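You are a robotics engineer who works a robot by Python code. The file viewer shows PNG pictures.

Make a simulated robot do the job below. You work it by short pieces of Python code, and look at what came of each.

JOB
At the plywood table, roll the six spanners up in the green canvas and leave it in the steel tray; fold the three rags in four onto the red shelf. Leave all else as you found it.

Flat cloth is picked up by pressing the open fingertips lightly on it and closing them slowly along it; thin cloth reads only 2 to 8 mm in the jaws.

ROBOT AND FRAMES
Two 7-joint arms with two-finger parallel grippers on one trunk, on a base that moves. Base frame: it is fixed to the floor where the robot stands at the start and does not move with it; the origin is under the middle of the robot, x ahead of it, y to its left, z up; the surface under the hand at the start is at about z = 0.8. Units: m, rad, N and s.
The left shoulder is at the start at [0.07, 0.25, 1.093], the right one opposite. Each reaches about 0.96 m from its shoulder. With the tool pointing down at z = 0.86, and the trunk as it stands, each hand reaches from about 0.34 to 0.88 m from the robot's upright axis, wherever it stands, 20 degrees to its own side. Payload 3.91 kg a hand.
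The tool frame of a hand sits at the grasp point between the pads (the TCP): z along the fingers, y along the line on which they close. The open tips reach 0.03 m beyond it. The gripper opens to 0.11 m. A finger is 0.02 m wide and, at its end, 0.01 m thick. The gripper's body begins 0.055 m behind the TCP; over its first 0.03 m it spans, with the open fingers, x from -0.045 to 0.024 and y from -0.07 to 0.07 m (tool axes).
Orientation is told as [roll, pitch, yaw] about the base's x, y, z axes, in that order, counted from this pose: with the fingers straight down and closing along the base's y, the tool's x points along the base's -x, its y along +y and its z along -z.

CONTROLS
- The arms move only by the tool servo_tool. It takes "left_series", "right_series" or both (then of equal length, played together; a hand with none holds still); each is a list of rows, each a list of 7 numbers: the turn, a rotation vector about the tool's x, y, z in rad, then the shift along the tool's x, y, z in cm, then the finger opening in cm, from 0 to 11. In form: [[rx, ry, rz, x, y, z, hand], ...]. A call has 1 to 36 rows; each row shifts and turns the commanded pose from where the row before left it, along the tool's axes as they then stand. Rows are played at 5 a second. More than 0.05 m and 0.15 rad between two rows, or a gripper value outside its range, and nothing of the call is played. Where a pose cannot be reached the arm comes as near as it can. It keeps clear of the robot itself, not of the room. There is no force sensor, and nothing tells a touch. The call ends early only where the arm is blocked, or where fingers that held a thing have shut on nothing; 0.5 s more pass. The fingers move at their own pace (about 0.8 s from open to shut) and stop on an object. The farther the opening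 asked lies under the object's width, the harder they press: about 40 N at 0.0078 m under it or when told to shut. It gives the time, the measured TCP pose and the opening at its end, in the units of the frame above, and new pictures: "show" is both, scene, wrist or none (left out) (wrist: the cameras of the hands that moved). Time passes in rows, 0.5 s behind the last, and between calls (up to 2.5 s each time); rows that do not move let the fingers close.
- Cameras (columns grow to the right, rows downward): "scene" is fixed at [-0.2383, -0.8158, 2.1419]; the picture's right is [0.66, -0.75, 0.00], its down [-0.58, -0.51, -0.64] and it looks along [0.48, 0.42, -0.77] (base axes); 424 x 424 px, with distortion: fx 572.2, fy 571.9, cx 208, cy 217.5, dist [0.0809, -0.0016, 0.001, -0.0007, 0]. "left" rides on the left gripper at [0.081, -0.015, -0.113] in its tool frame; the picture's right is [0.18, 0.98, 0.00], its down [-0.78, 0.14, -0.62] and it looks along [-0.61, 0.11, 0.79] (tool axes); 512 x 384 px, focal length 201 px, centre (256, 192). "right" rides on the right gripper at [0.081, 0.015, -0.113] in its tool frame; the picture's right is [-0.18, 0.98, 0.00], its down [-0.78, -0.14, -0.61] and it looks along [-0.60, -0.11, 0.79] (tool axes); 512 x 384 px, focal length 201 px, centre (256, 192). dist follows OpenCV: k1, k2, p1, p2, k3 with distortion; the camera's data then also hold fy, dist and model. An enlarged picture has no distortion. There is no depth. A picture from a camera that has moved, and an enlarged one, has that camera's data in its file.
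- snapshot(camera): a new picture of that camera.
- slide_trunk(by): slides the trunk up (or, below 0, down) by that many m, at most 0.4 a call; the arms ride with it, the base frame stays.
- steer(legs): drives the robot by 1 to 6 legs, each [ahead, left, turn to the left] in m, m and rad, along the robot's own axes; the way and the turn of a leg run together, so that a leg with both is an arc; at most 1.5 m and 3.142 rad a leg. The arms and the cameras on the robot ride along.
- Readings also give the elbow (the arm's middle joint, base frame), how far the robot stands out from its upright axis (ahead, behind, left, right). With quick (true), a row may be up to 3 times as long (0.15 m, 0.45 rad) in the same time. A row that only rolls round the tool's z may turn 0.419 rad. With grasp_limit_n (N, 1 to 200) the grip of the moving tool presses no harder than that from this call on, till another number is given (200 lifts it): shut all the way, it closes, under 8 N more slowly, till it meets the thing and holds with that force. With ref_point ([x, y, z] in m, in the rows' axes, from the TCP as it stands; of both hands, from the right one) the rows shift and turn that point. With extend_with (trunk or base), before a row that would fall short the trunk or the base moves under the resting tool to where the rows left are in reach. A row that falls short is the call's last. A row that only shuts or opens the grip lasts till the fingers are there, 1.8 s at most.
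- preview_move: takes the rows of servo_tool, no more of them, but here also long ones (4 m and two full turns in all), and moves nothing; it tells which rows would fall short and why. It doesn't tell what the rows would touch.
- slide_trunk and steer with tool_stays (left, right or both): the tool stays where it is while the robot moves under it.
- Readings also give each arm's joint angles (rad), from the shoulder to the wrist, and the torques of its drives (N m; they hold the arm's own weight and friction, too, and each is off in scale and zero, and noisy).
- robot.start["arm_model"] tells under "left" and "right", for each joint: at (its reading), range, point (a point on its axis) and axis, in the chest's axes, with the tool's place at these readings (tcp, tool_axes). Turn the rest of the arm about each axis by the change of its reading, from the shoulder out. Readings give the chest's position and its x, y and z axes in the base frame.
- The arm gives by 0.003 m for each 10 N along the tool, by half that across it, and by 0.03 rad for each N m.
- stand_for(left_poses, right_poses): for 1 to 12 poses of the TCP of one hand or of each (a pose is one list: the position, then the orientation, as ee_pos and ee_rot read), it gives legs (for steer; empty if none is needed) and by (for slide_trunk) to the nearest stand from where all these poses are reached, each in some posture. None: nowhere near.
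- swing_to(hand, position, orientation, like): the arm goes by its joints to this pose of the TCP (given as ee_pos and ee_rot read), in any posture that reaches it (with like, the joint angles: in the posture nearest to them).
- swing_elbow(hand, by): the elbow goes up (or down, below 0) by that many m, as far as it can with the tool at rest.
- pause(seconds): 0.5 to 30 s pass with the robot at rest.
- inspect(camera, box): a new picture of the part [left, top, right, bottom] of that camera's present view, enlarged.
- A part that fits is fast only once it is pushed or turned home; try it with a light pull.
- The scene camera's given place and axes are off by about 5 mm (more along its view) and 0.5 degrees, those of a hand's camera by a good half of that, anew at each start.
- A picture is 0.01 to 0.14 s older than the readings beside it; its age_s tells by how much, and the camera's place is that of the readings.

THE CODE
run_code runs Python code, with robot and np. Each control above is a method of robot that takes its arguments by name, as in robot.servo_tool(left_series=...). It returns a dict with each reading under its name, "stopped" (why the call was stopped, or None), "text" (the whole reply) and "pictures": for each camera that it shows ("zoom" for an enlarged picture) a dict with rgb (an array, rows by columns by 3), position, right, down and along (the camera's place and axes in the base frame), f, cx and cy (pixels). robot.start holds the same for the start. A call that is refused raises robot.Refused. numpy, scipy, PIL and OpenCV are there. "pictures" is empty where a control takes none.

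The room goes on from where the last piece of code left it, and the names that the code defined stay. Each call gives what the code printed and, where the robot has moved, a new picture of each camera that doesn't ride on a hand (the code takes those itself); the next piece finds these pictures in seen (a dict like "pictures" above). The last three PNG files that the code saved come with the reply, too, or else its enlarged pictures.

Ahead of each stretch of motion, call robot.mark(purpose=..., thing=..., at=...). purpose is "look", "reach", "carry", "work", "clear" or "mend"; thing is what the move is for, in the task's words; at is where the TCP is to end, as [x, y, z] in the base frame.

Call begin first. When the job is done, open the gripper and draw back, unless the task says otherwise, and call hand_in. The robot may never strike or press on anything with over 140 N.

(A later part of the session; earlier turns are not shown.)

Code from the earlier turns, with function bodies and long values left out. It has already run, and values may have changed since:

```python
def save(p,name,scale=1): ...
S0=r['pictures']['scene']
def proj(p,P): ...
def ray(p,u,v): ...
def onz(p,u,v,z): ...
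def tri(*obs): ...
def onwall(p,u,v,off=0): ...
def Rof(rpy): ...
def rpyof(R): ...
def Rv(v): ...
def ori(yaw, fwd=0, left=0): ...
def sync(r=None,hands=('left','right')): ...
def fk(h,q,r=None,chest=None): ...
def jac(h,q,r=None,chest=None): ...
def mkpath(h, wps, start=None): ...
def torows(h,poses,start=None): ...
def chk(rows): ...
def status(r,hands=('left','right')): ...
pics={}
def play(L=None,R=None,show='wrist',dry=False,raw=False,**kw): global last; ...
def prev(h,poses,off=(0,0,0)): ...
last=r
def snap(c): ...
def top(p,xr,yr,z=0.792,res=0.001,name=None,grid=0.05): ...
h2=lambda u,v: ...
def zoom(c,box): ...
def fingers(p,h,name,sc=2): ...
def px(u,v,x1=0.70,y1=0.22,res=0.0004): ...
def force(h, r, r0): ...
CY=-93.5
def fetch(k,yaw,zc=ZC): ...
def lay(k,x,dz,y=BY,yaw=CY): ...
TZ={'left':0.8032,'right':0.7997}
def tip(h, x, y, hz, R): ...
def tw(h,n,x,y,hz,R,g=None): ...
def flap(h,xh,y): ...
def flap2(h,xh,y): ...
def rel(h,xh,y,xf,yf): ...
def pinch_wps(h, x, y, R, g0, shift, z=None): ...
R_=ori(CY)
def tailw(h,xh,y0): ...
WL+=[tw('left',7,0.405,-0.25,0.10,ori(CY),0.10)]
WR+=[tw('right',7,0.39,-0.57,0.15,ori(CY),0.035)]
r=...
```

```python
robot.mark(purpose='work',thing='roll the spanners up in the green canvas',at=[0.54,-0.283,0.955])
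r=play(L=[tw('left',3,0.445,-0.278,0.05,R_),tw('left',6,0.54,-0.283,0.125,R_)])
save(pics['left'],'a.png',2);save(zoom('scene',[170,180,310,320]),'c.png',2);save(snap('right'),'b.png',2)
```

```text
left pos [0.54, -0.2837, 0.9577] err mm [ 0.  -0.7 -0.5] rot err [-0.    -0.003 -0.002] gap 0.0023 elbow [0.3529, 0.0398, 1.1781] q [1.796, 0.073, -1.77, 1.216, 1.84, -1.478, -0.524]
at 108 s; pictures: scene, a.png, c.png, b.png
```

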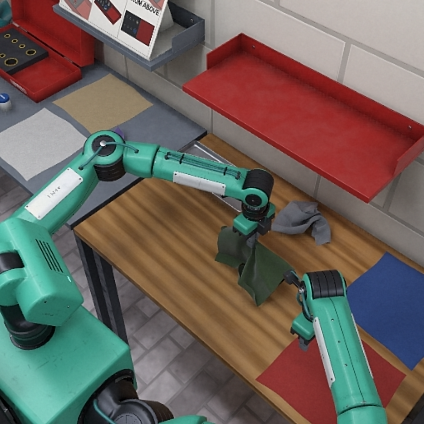

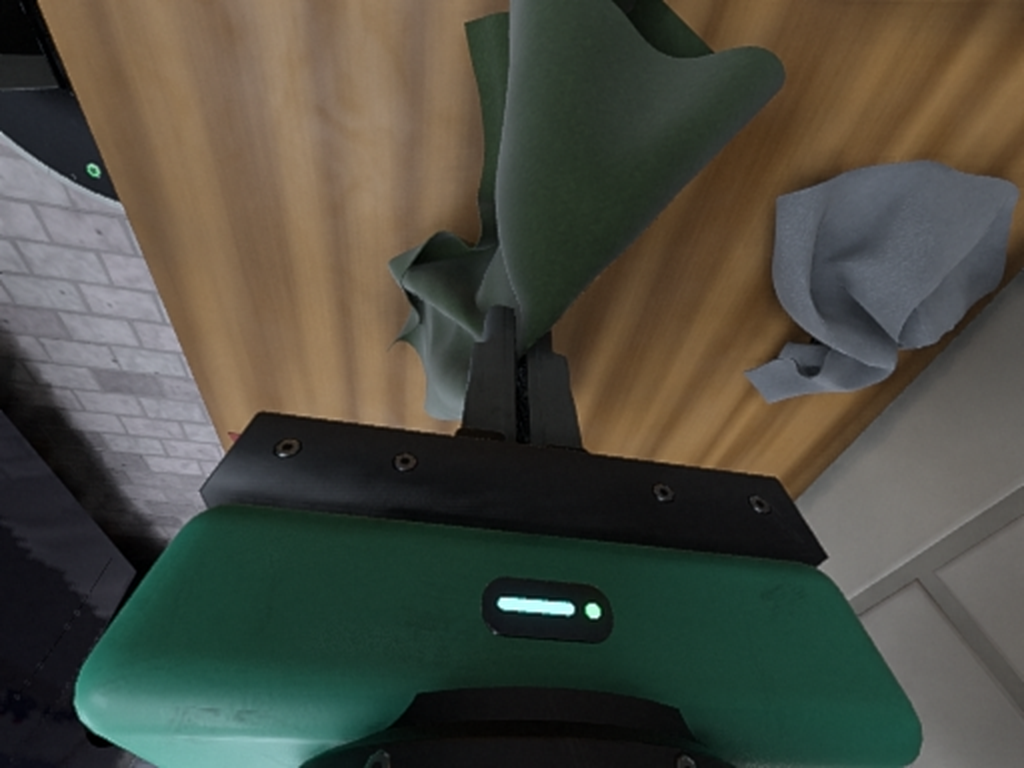

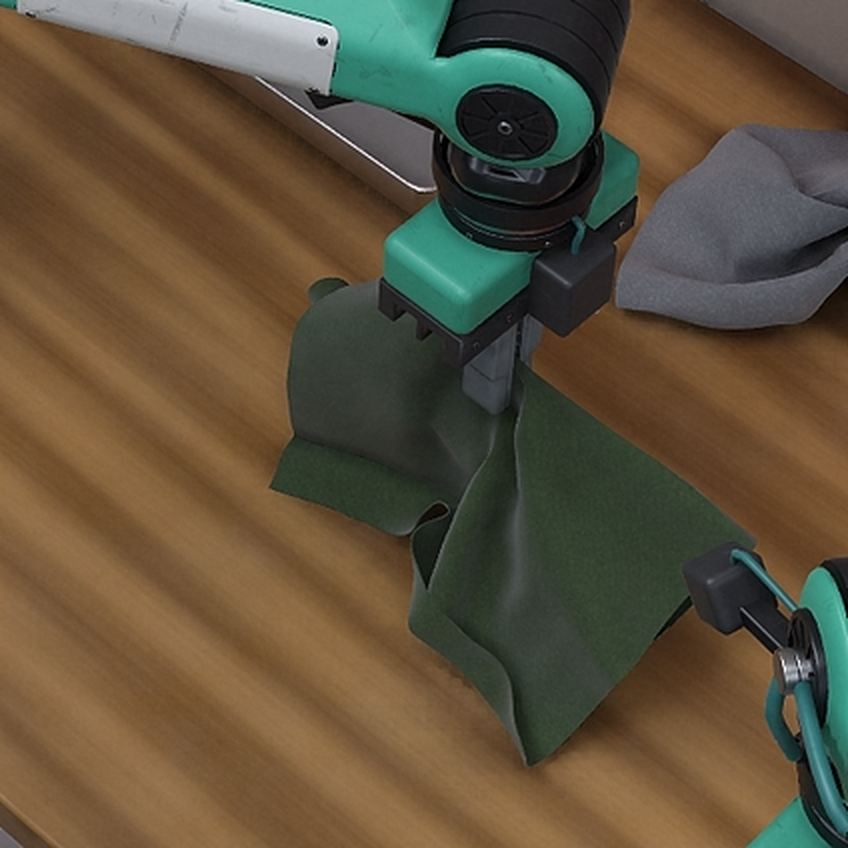

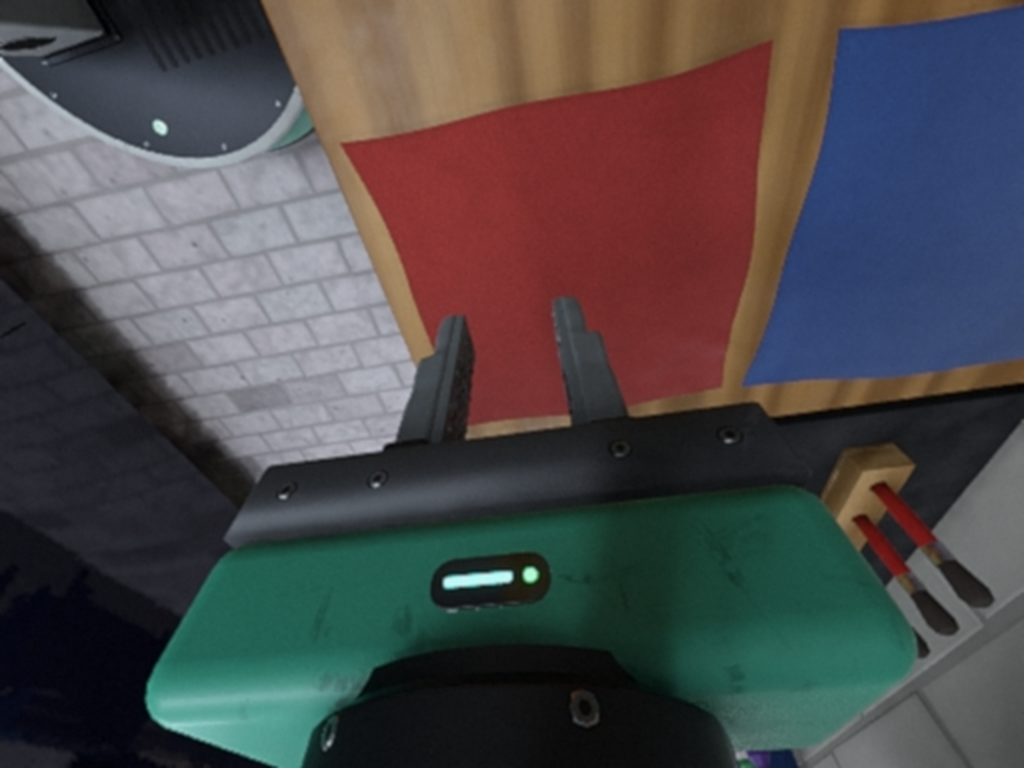

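```python
print(last['left_joint torques'],last['left_joint angles'])
save(zoom('scene',[205,215,295,315]),'a.png',2.4)
Zl=zoom('left',[170,0,410,180]);Zl['rgb']=np.clip((Zl['rgb']/255.)**0.6*255,0,255).astype(np.uint8);save(Zl,'b.png',2)
Zr=zoom('right',[150,0,512,120]);save(Zr,'c.png',2)
```

```text
[27.42, 0.67, 8.65, -3.73, 0.23, 0.38, 0.11] [1.796, 0.073, -1.77, 1.216, 1.84, -1.478, -0.524]
at 108 s; pictures: a.png, b.png, c.png
```

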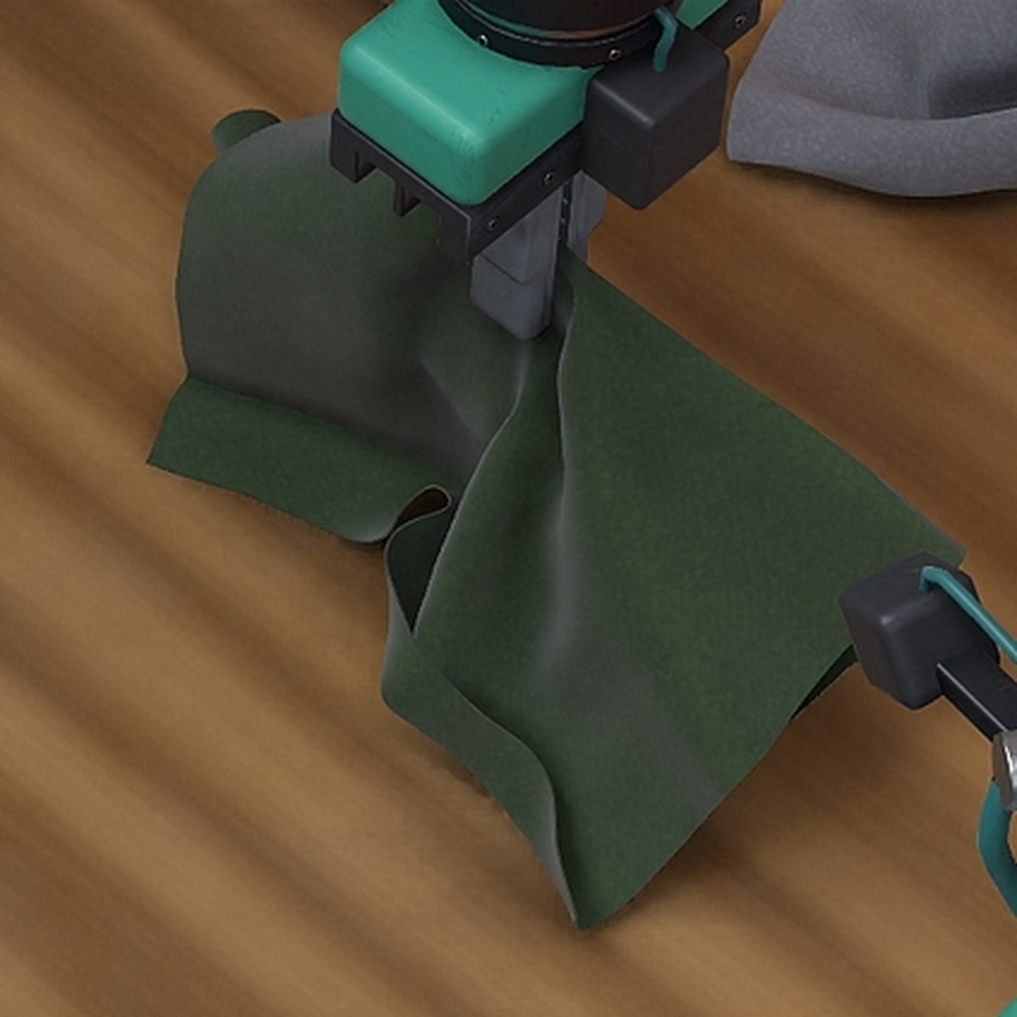

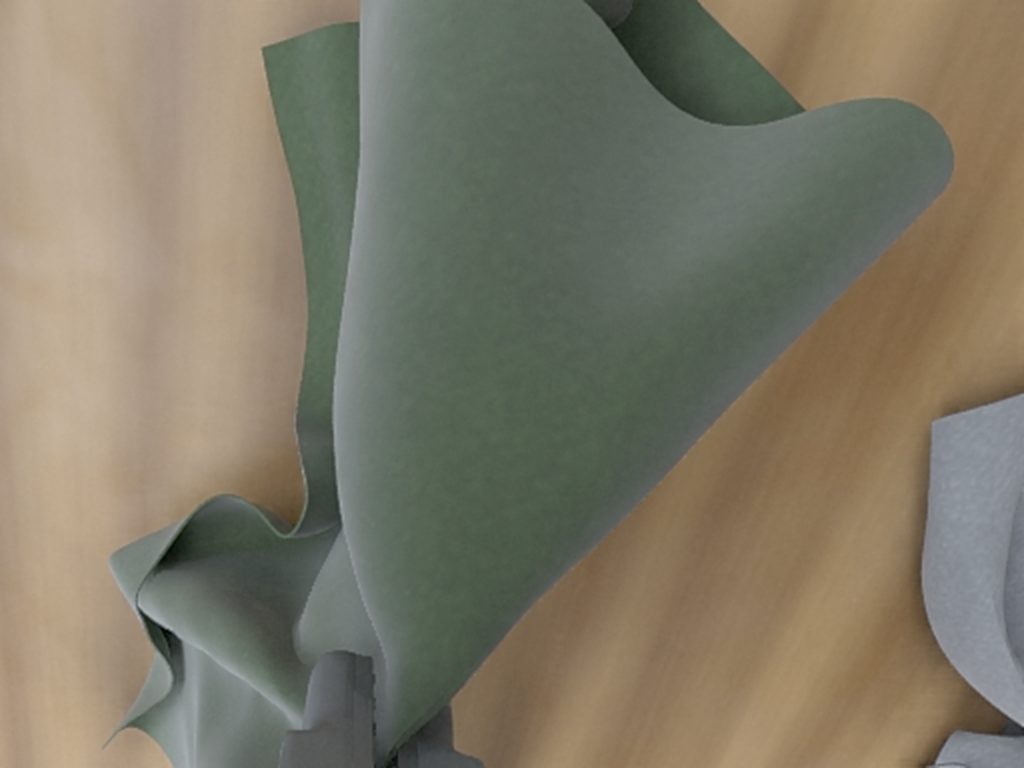

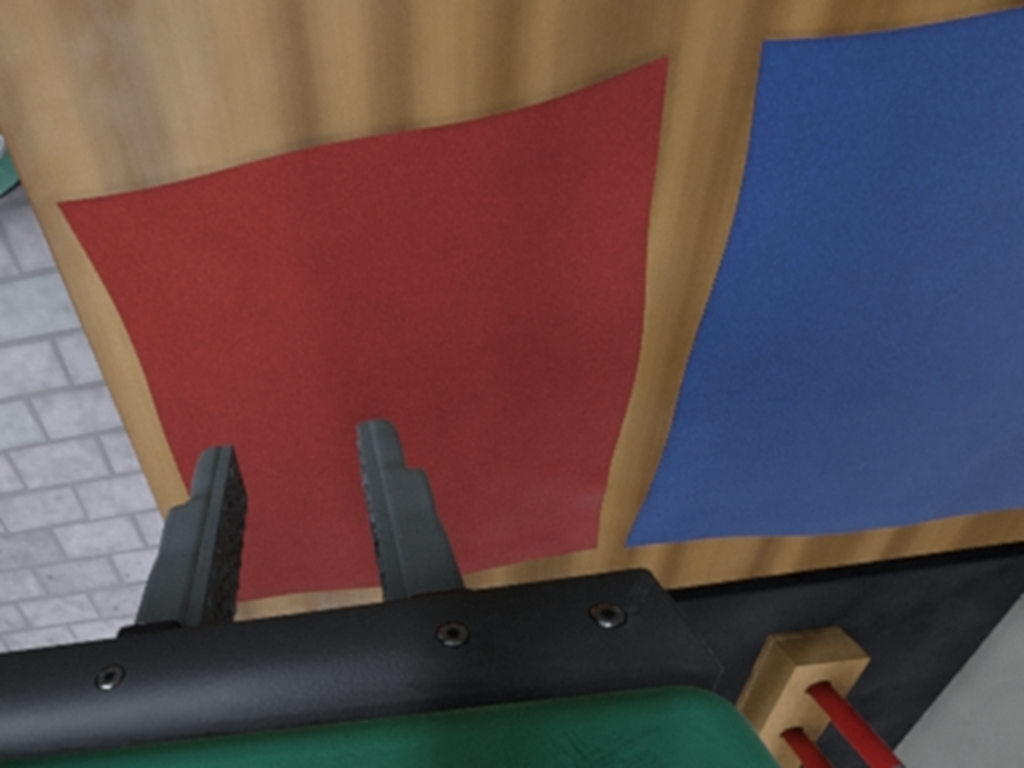

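```python
WL=[tw('left',3,0.545,-0.283,0.098,ori(CY,16)),tw('left',3,0.505,-0.281,0.078,ori(CY,20)),tw('left',4,0.44,-0.277,0.06,ori(CY,12))]
r=play(L=WL,dry=True)
assert 'every row' in r['text']
r=play(L=WL)
save(pics['left'],'a.png',2);save(zoom('scene',[160,210,290,340]),'c.png',2)
```

```text
10 {'left_series': (np.float64(0.093), np.float64(1.8))}
every row is in reach
left pos [0.4335, -0.2773, 0.8929] err mm [-0.3 -0.3  0.4] rot err [ 0.005 -0.002  0.001] gap 0.0023 elbow [0.3482, 0.075, 1.1899] q [1.834, 0.159, -1.894, 1.742, 1.566, -1.257, -0.056]
at 110 s; pictures: scene, a.png, c.png
```

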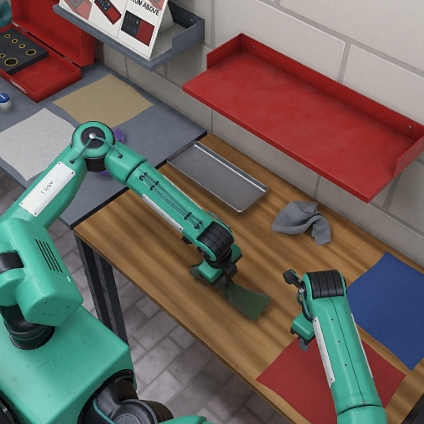

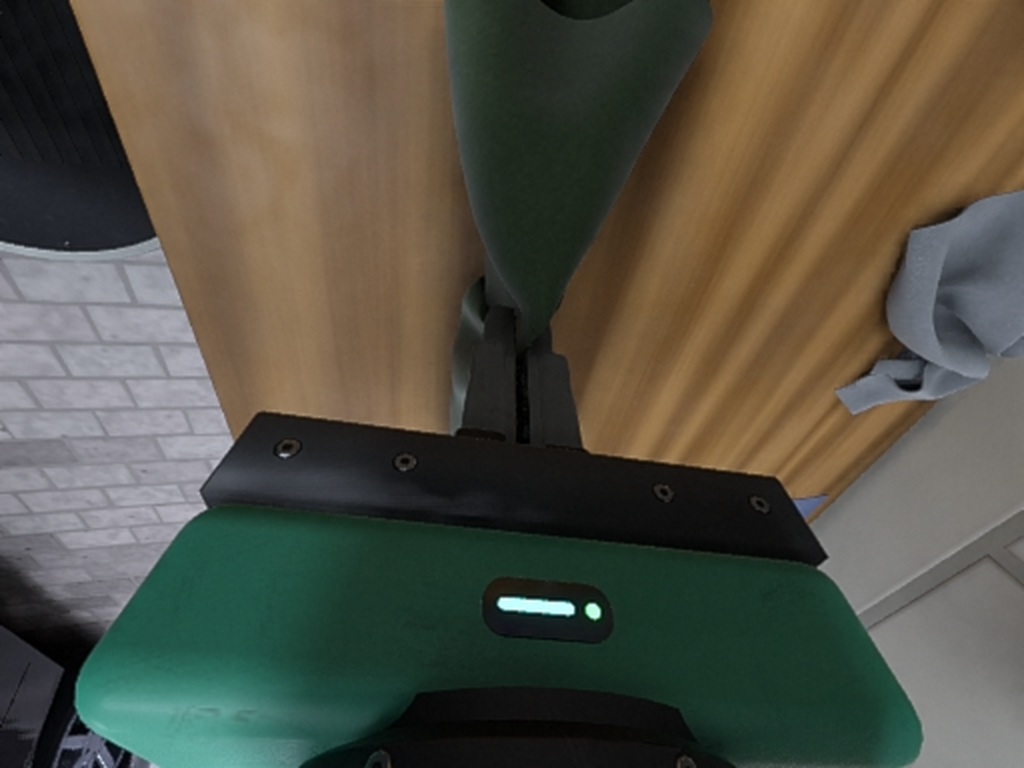

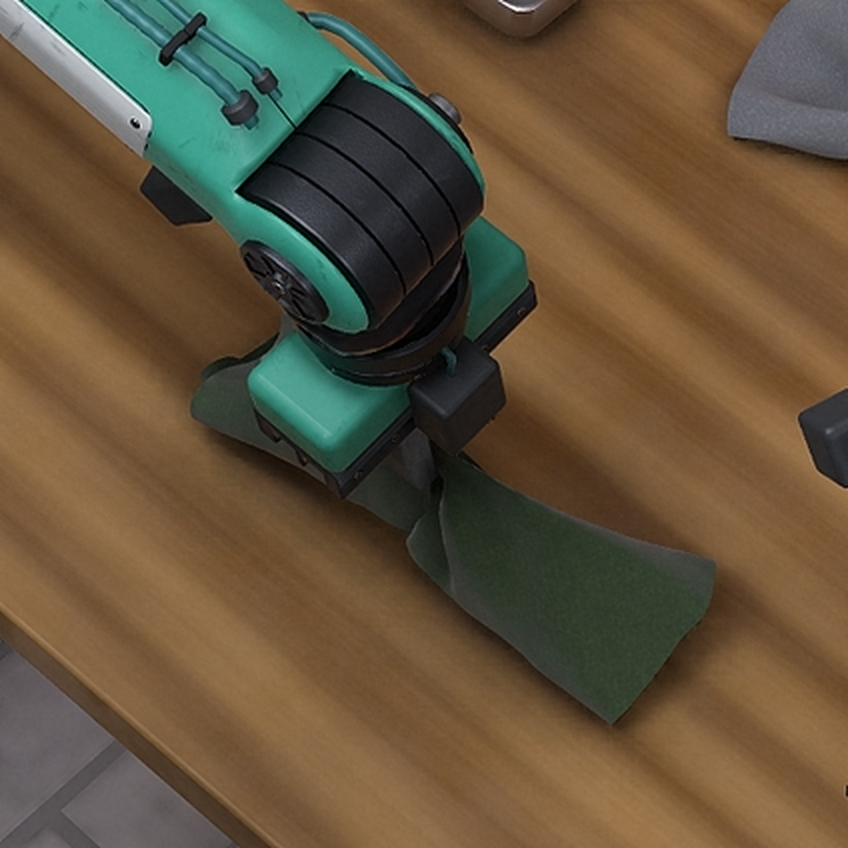

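```python
r0=last
WL=[tw('left',4,0.418,-0.276,0.036,ori(CY,0))]
r=play(L=WL);print(force('left',r,r0))
save(pics['left'],'a.png',2);save(zoom('scene',[160,220,290,350]),'c.png',2)
```

```text
left pos [0.4176, -0.2761, 0.8685] err mm [-0.4 -0.1 -0.7] rot err [-0.002 -0.002 -0.002] gap 0.0023 elbow [0.353, 0.078, 1.161] q [1.759, 0.166, -1.873, 1.676, 1.73, -1.283, -0.173]
[-2.6  0.9  0.7]
at 112 s; pictures: scene, a.png, c.png
```

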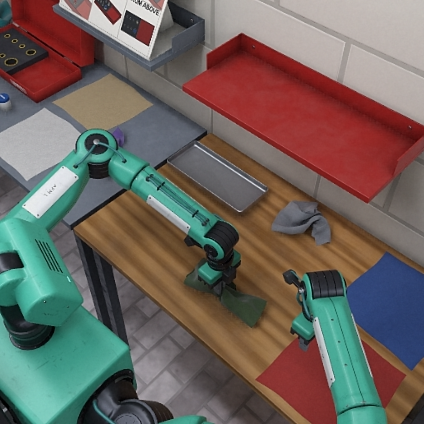

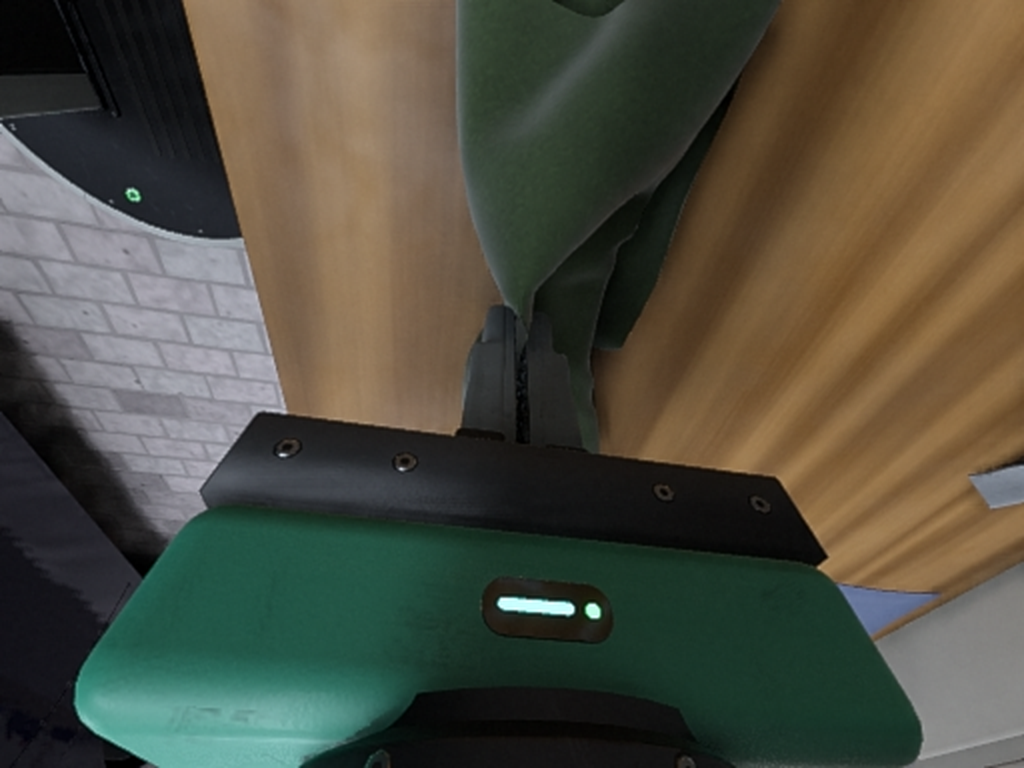

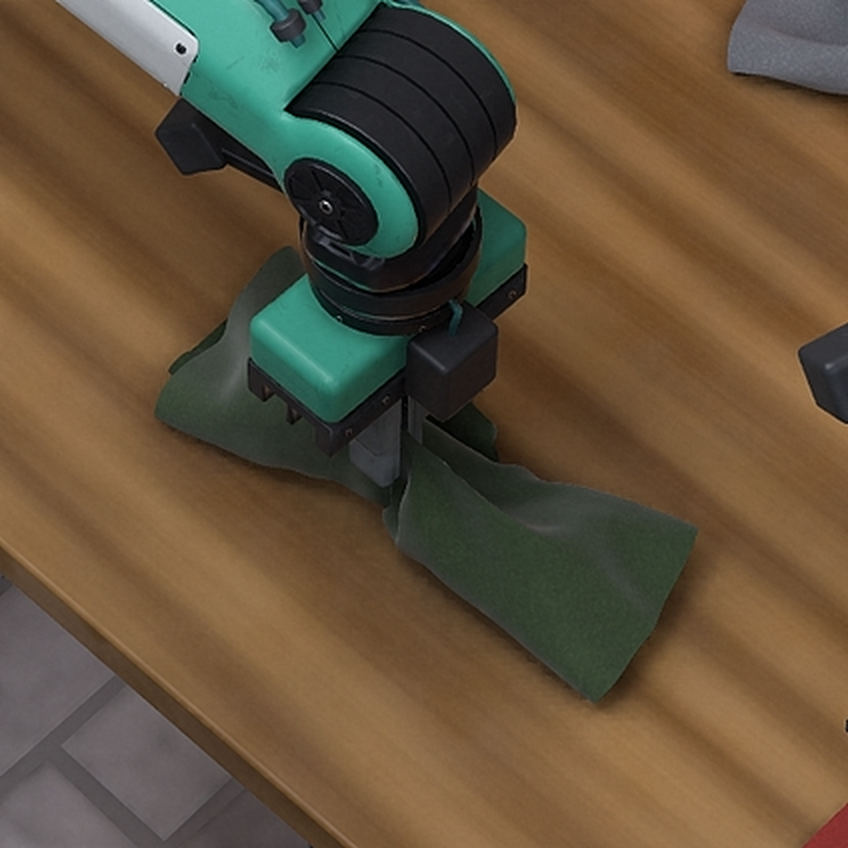

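```python
robot.mark(purpose='clear',thing='roll of spanners in the green canvas',at=[0.43,-0.13,0.88])
WL=[tw('left',2,0.422,-0.276,0.034,R_,0.045),tw('left',3,0.424,-0.27,0.075,R_,0.06),tw('left',6,0.43,-0.10,0.06,R_,0.09)]
r=play(L=WL)
def br(p,g=0.6):
    q=dict(p);q['rgb']=np.clip((p['rgb']/255.)**g*255,0,255).astype(np.uint8);return q
save(br(pics['left']),'a.png',2);save(br(zoom('left',[190,130,330,235])),'b.png',2);save(br(zoom('scene',[170,240,280,350]),0.75),'c.png',2.4)
```

```text
left pos [0.4302, -0.1007, 0.8923] err mm [ 0.2 -0.7 -0.9] rot err [ 0.002  0.002 -0.002] gap 0.0901 elbow [0.296, 0.2361, 1.1741] q [1.827, 0.586, -1.913, 1.894, 1.714, -1.318, -0.379]
at 115 s; pictures: scene, a.png, b.png, c.png
```

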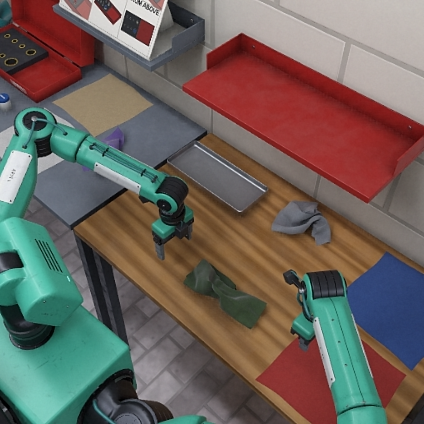

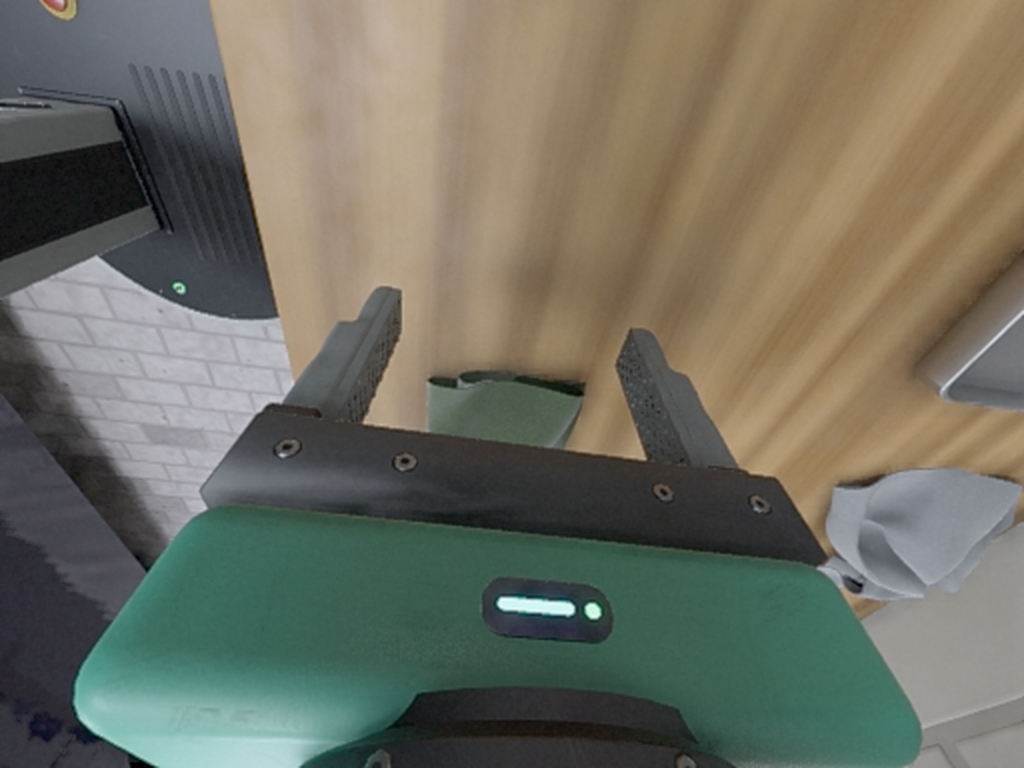

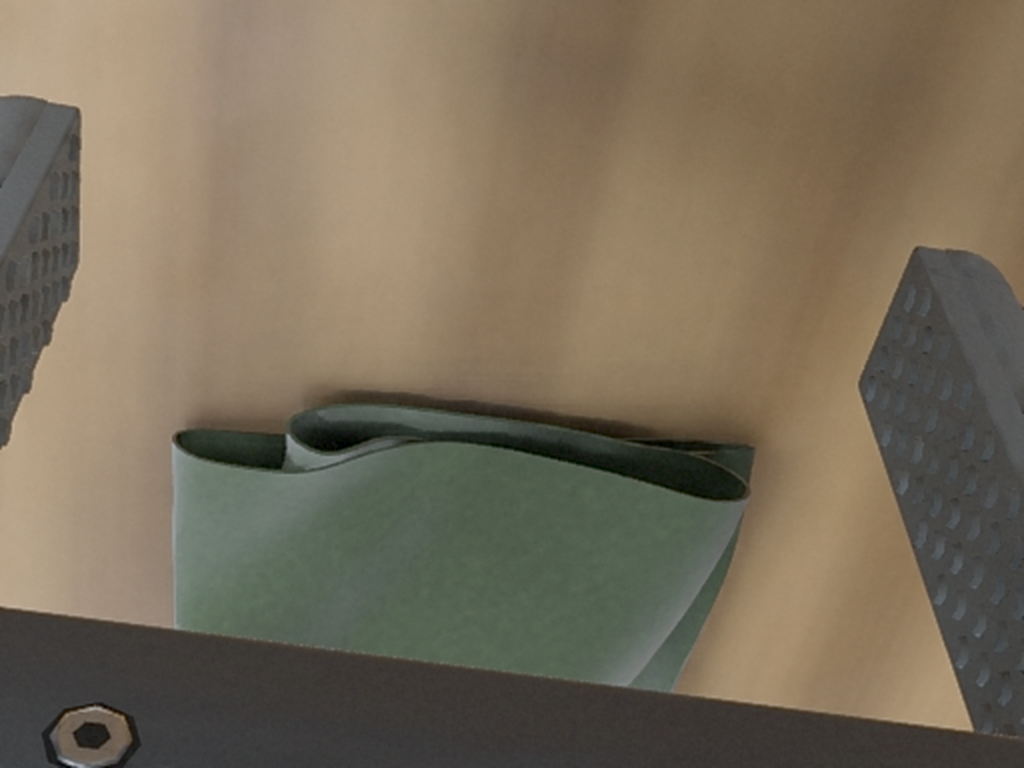

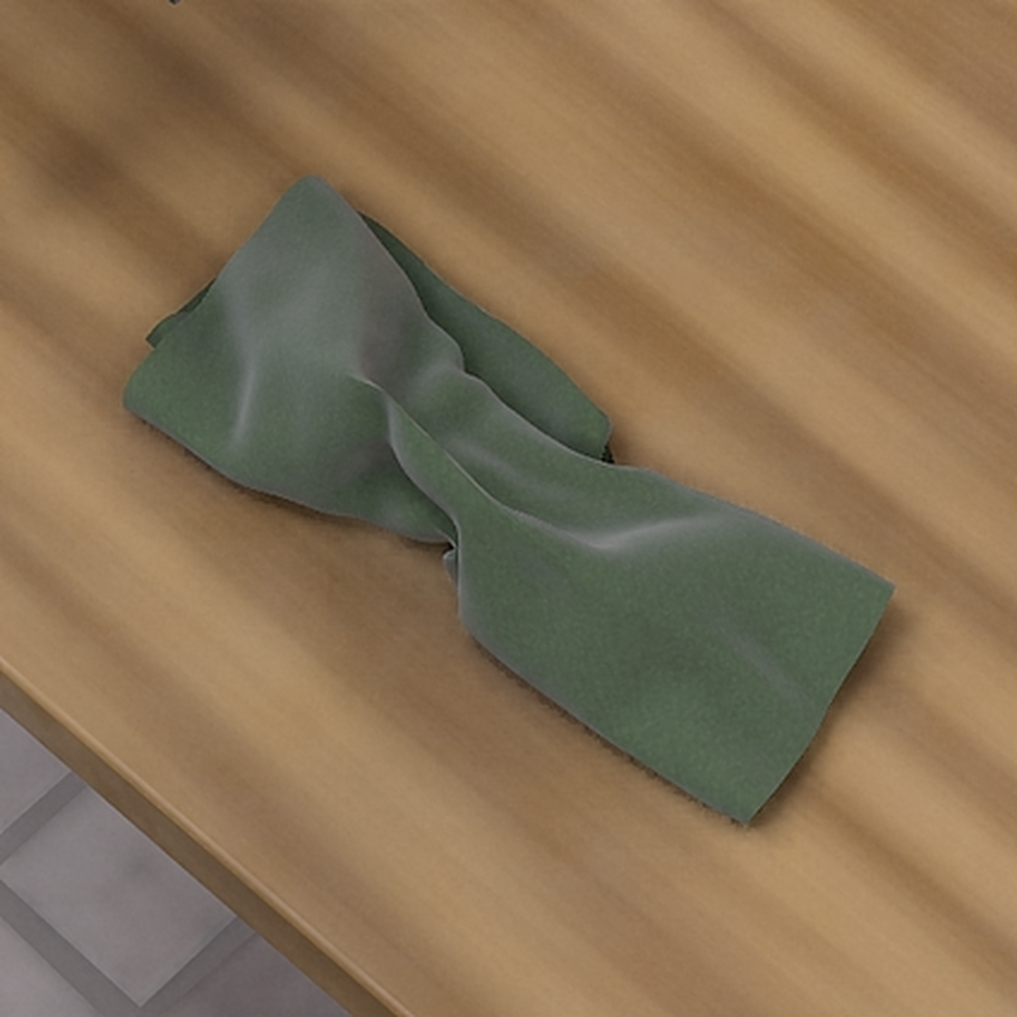

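```python
# correct the scene camera's aim with points measured by the hand cameras
from scipy.optimize import least_squares
Zs0=Zs_first=None
ref=[((0.3285,-0.1335,0.8035),(0.317,-0.1425)),((0.6885,-0.1615,0.8035),(0.678,-0.1665)),((0.313,-0.408,0.8015),(0.3035,-0.415)),((0.556,-0.5125,0.801),None)]
# (left/right hand measurements, and where the scene top view at z=0.797 put them)
obs=[(np.array(a),ray(S0,*proj(S0,np.array([*b,0.797])))) for a,b in ref if b]
def res(w): 
    R=Rv(w);return np.concatenate([np.cross((P-S0['position'])/np.linalg.norm(P-S0['position']),R@d) for P,d in obs]+[w*0.02])
sol=least_squares(res,np.zeros(3));SCR=Rv(sol.x);print(np.degrees(sol.x),np.abs(res(sol.x)).max()*1.6)
def fixs(p):
    q=dict(p)
    for k in('right','down','along'): q[k]=SCR@p[k]
    return q
def sz(box): return fixs(zoom('scene',box))
Zs=sz([170,240,280,350])
top(br(Zs,0.75),(0.34,0.54),(-0.44,-0.12),z=0.803,res=0.0003,name='a.png',grid=0.02);
top(br(Zs,0.75),(0.34,0.54),(-0.44,-0.12),z=0.82,res=0.0003,name='b.png',grid=0.02);
```

```text
[ 0.48184016 -0.22653417 -0.43032331] 0.0010572612792817183
at 115 s; pictures: a.png, b.png
```

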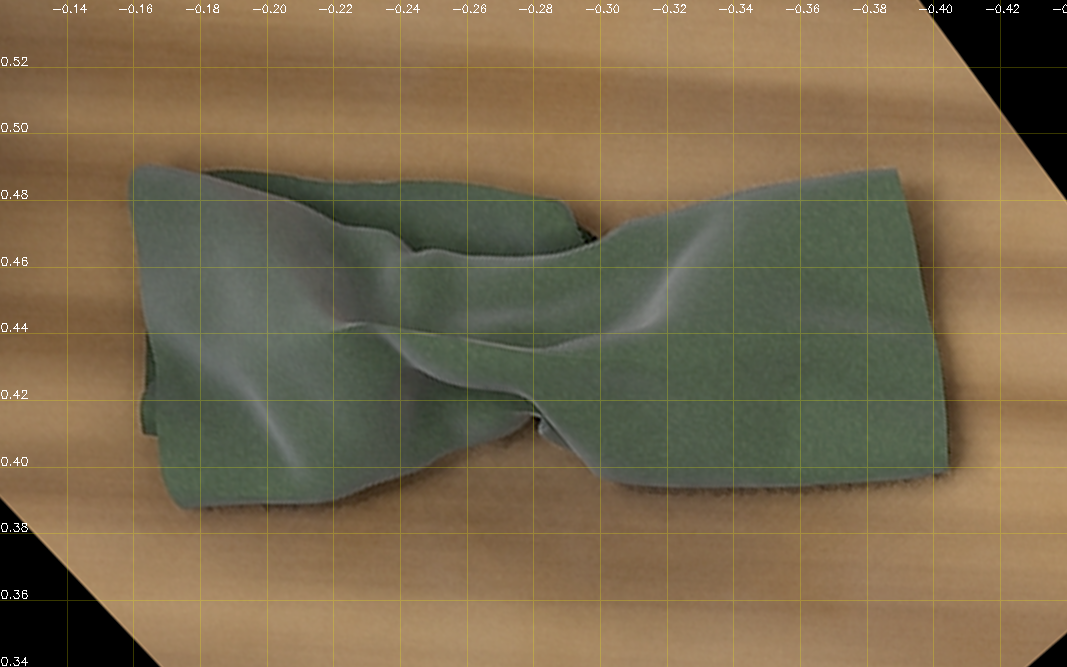

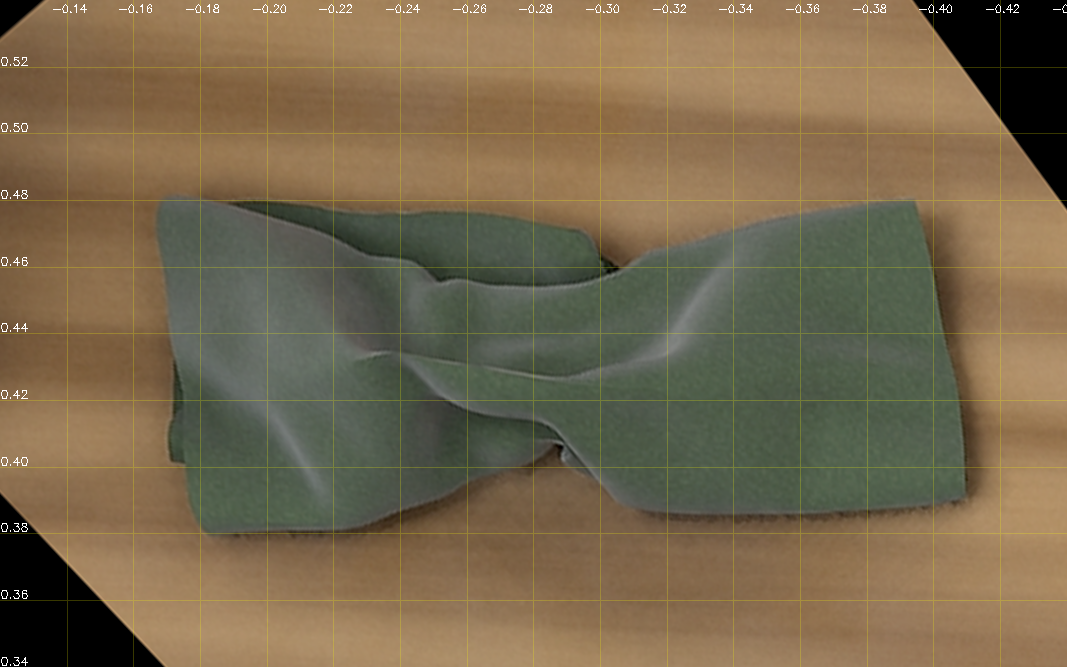

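```python
def ftip(h,n,xf,y,hz,tilt,g,yaw=CY):
    # front (+x) finger's pad tip at (xf,y,hz)
    R=ori(yaw,tilt);u=R[:,1]*np.sign(R[0,1])
    return (n,np.array([xf,y,TZ[h]+hz])-0.03*R[:,2]-g/2*u,R,g)
robot.mark(purpose='reach',thing='end of the green canvas, to tighten the roll',at=[0.478,-0.262,0.835])
WL=[ftip('left',5,0.485,-0.235,0.055,-8,0.0),ftip('left',4,0.478,-0.262,0.016,-12,0.0)]
r=play(L=WL)
top(br(pics['left']),(0.38,0.54),(-0.36,-0.16),z=0.805,res=0.0002,name='a.png',grid=0.02);save(br(pics['left']),'b.png',2)
```

```text
left pos [0.4845, -0.2621, 0.8476] err mm [ 0.3 -0.1 -0.9] rot err [-0.001  0.    -0.003] gap 0.013 elbow [0.36, 0.0631, 1.1211] q [1.653, 0.131, -1.848, 1.325, 1.911, -1.415, -0.508]
at 117 s; pictures: scene, a.png, b.png
```

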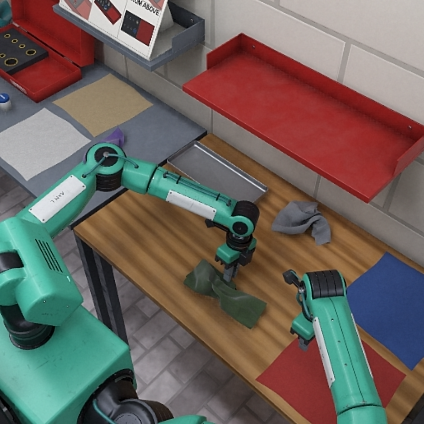

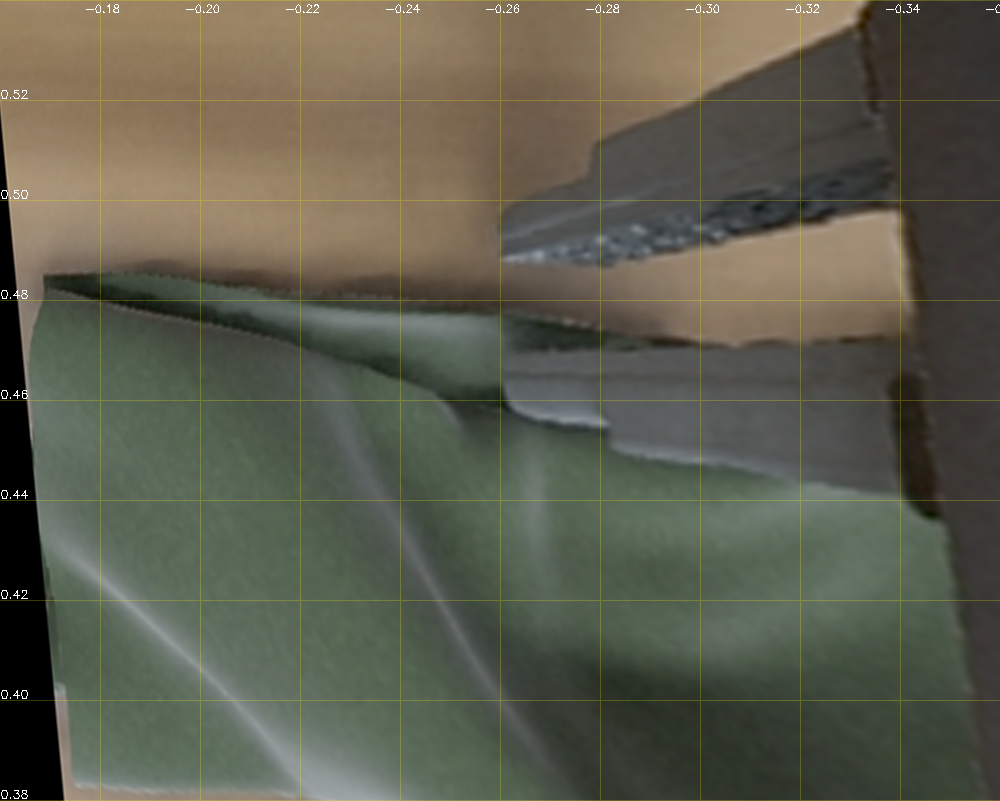

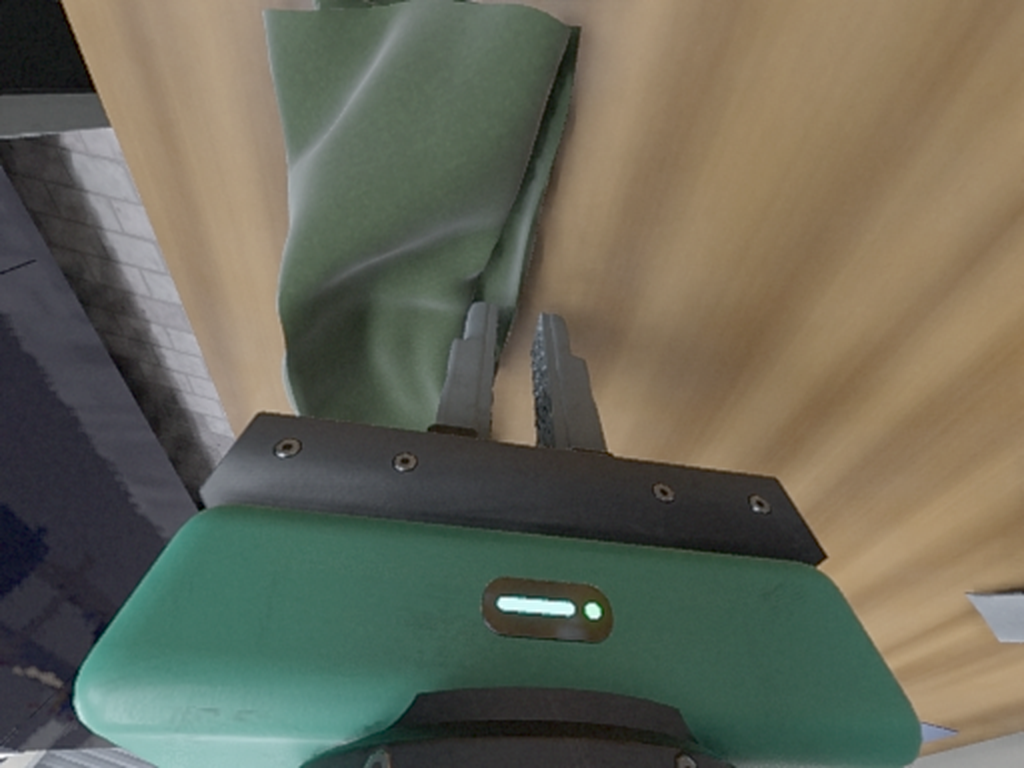

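```python
robot.mark(purpose='work',thing='tighten the roll of green canvas',at=[0.45,-0.26,0.835])
r0=last
r=play(L=[ftip('left',2,0.468,-0.258,0.012,-12,0.0),ftip('left',2,0.462,-0.258,0.008,-12,0.0),ftip('left',2,0.461,-0.258,0.0,-12,0.0)],grasp_limit_n=200)
print(force('left',r,r0))
save(br(zoom('left',[160,60,360,210])),'a.png',2)
r=play(L=[ftip('left',2,0.463,-0.258,0.0,-10,0.016),ftip('left',3,0.468,-0.258,-0.0005,-6.5,0.04),ftip('left',3,0.474,-0.258,-0.001,-4.5,0.064)])
print(force('left',r,r0))
save(br(pics['left']),'b.png',2);save(br(sz([160,240,280,360]),0.75),'c.png',2.4)
```

```text
left pos [0.4676, -0.2583, 0.8358] err mm [ 0.4 -0.3  3.3] rot err [ 0.003  0.001 -0.002] gap 0.0 elbow [0.3589, 0.0711, 1.115] q [1.639, 0.152, -1.855, 1.386, 1.887, -1.395, -0.466]
[-0.3 -0.3 -8.7]
left pos [0.4447, -0.2566, 0.8378] err mm [ 0.2 -0.6  3.2] rot err [-0.    -0.001 -0.002] gap 0.0643 elbow [0.356, 0.0858, 1.134] q [1.688, 0.188, -1.888, 1.566, 1.768, -1.293, -0.312]
[ -0.   -0.1 -10.5]
at 121 s; pictures: scene, a.png, b.png, c.png
```

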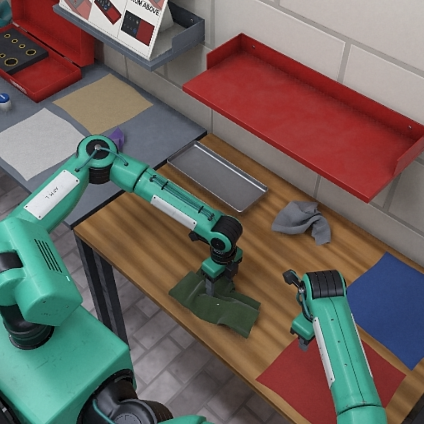

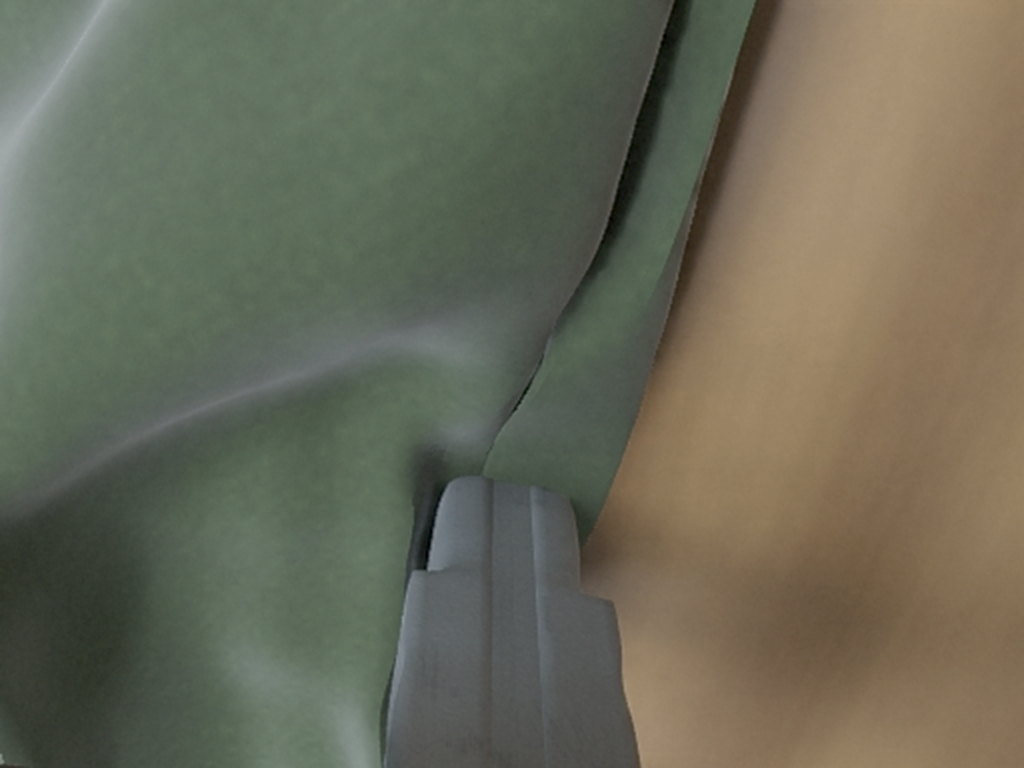

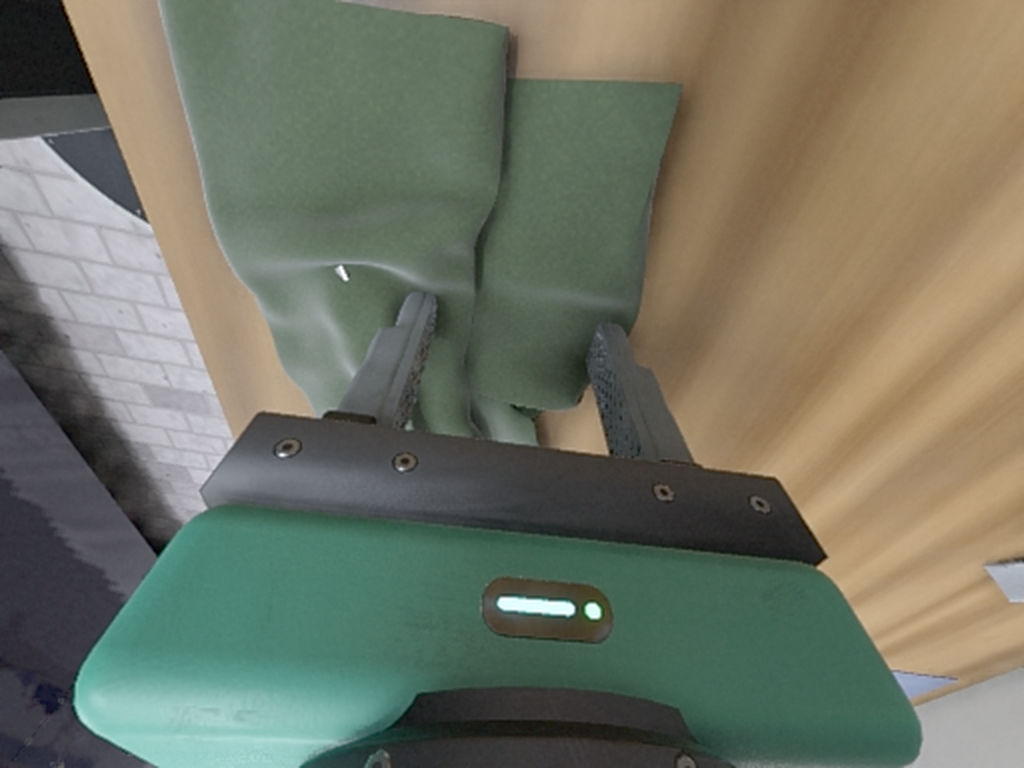

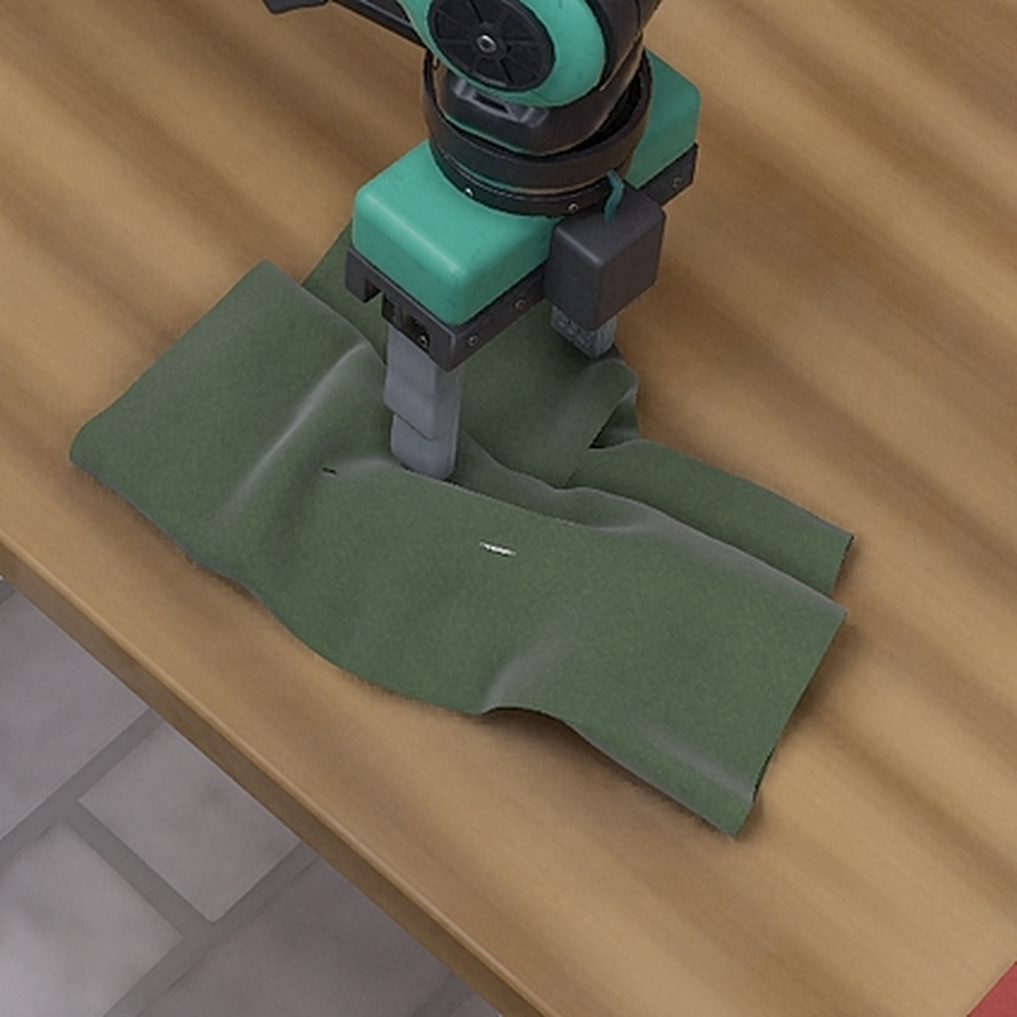

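```python
Zs=sz([160,240,280,360])
top(br(Zs,0.75),(0.30,0.54),(-0.44,-0.12),z=0.803,res=0.0003,name='a.png',grid=0.02);
top(br(pics['left']),(0.30,0.54),(-0.44,-0.12),z=0.805,res=0.0003,name='b.png',grid=0.02);
save(br(sz([225,290,275,340]),0.7),'c.png',2)
```

```text
at 121 s; pictures: a.png, b.png, c.png
```

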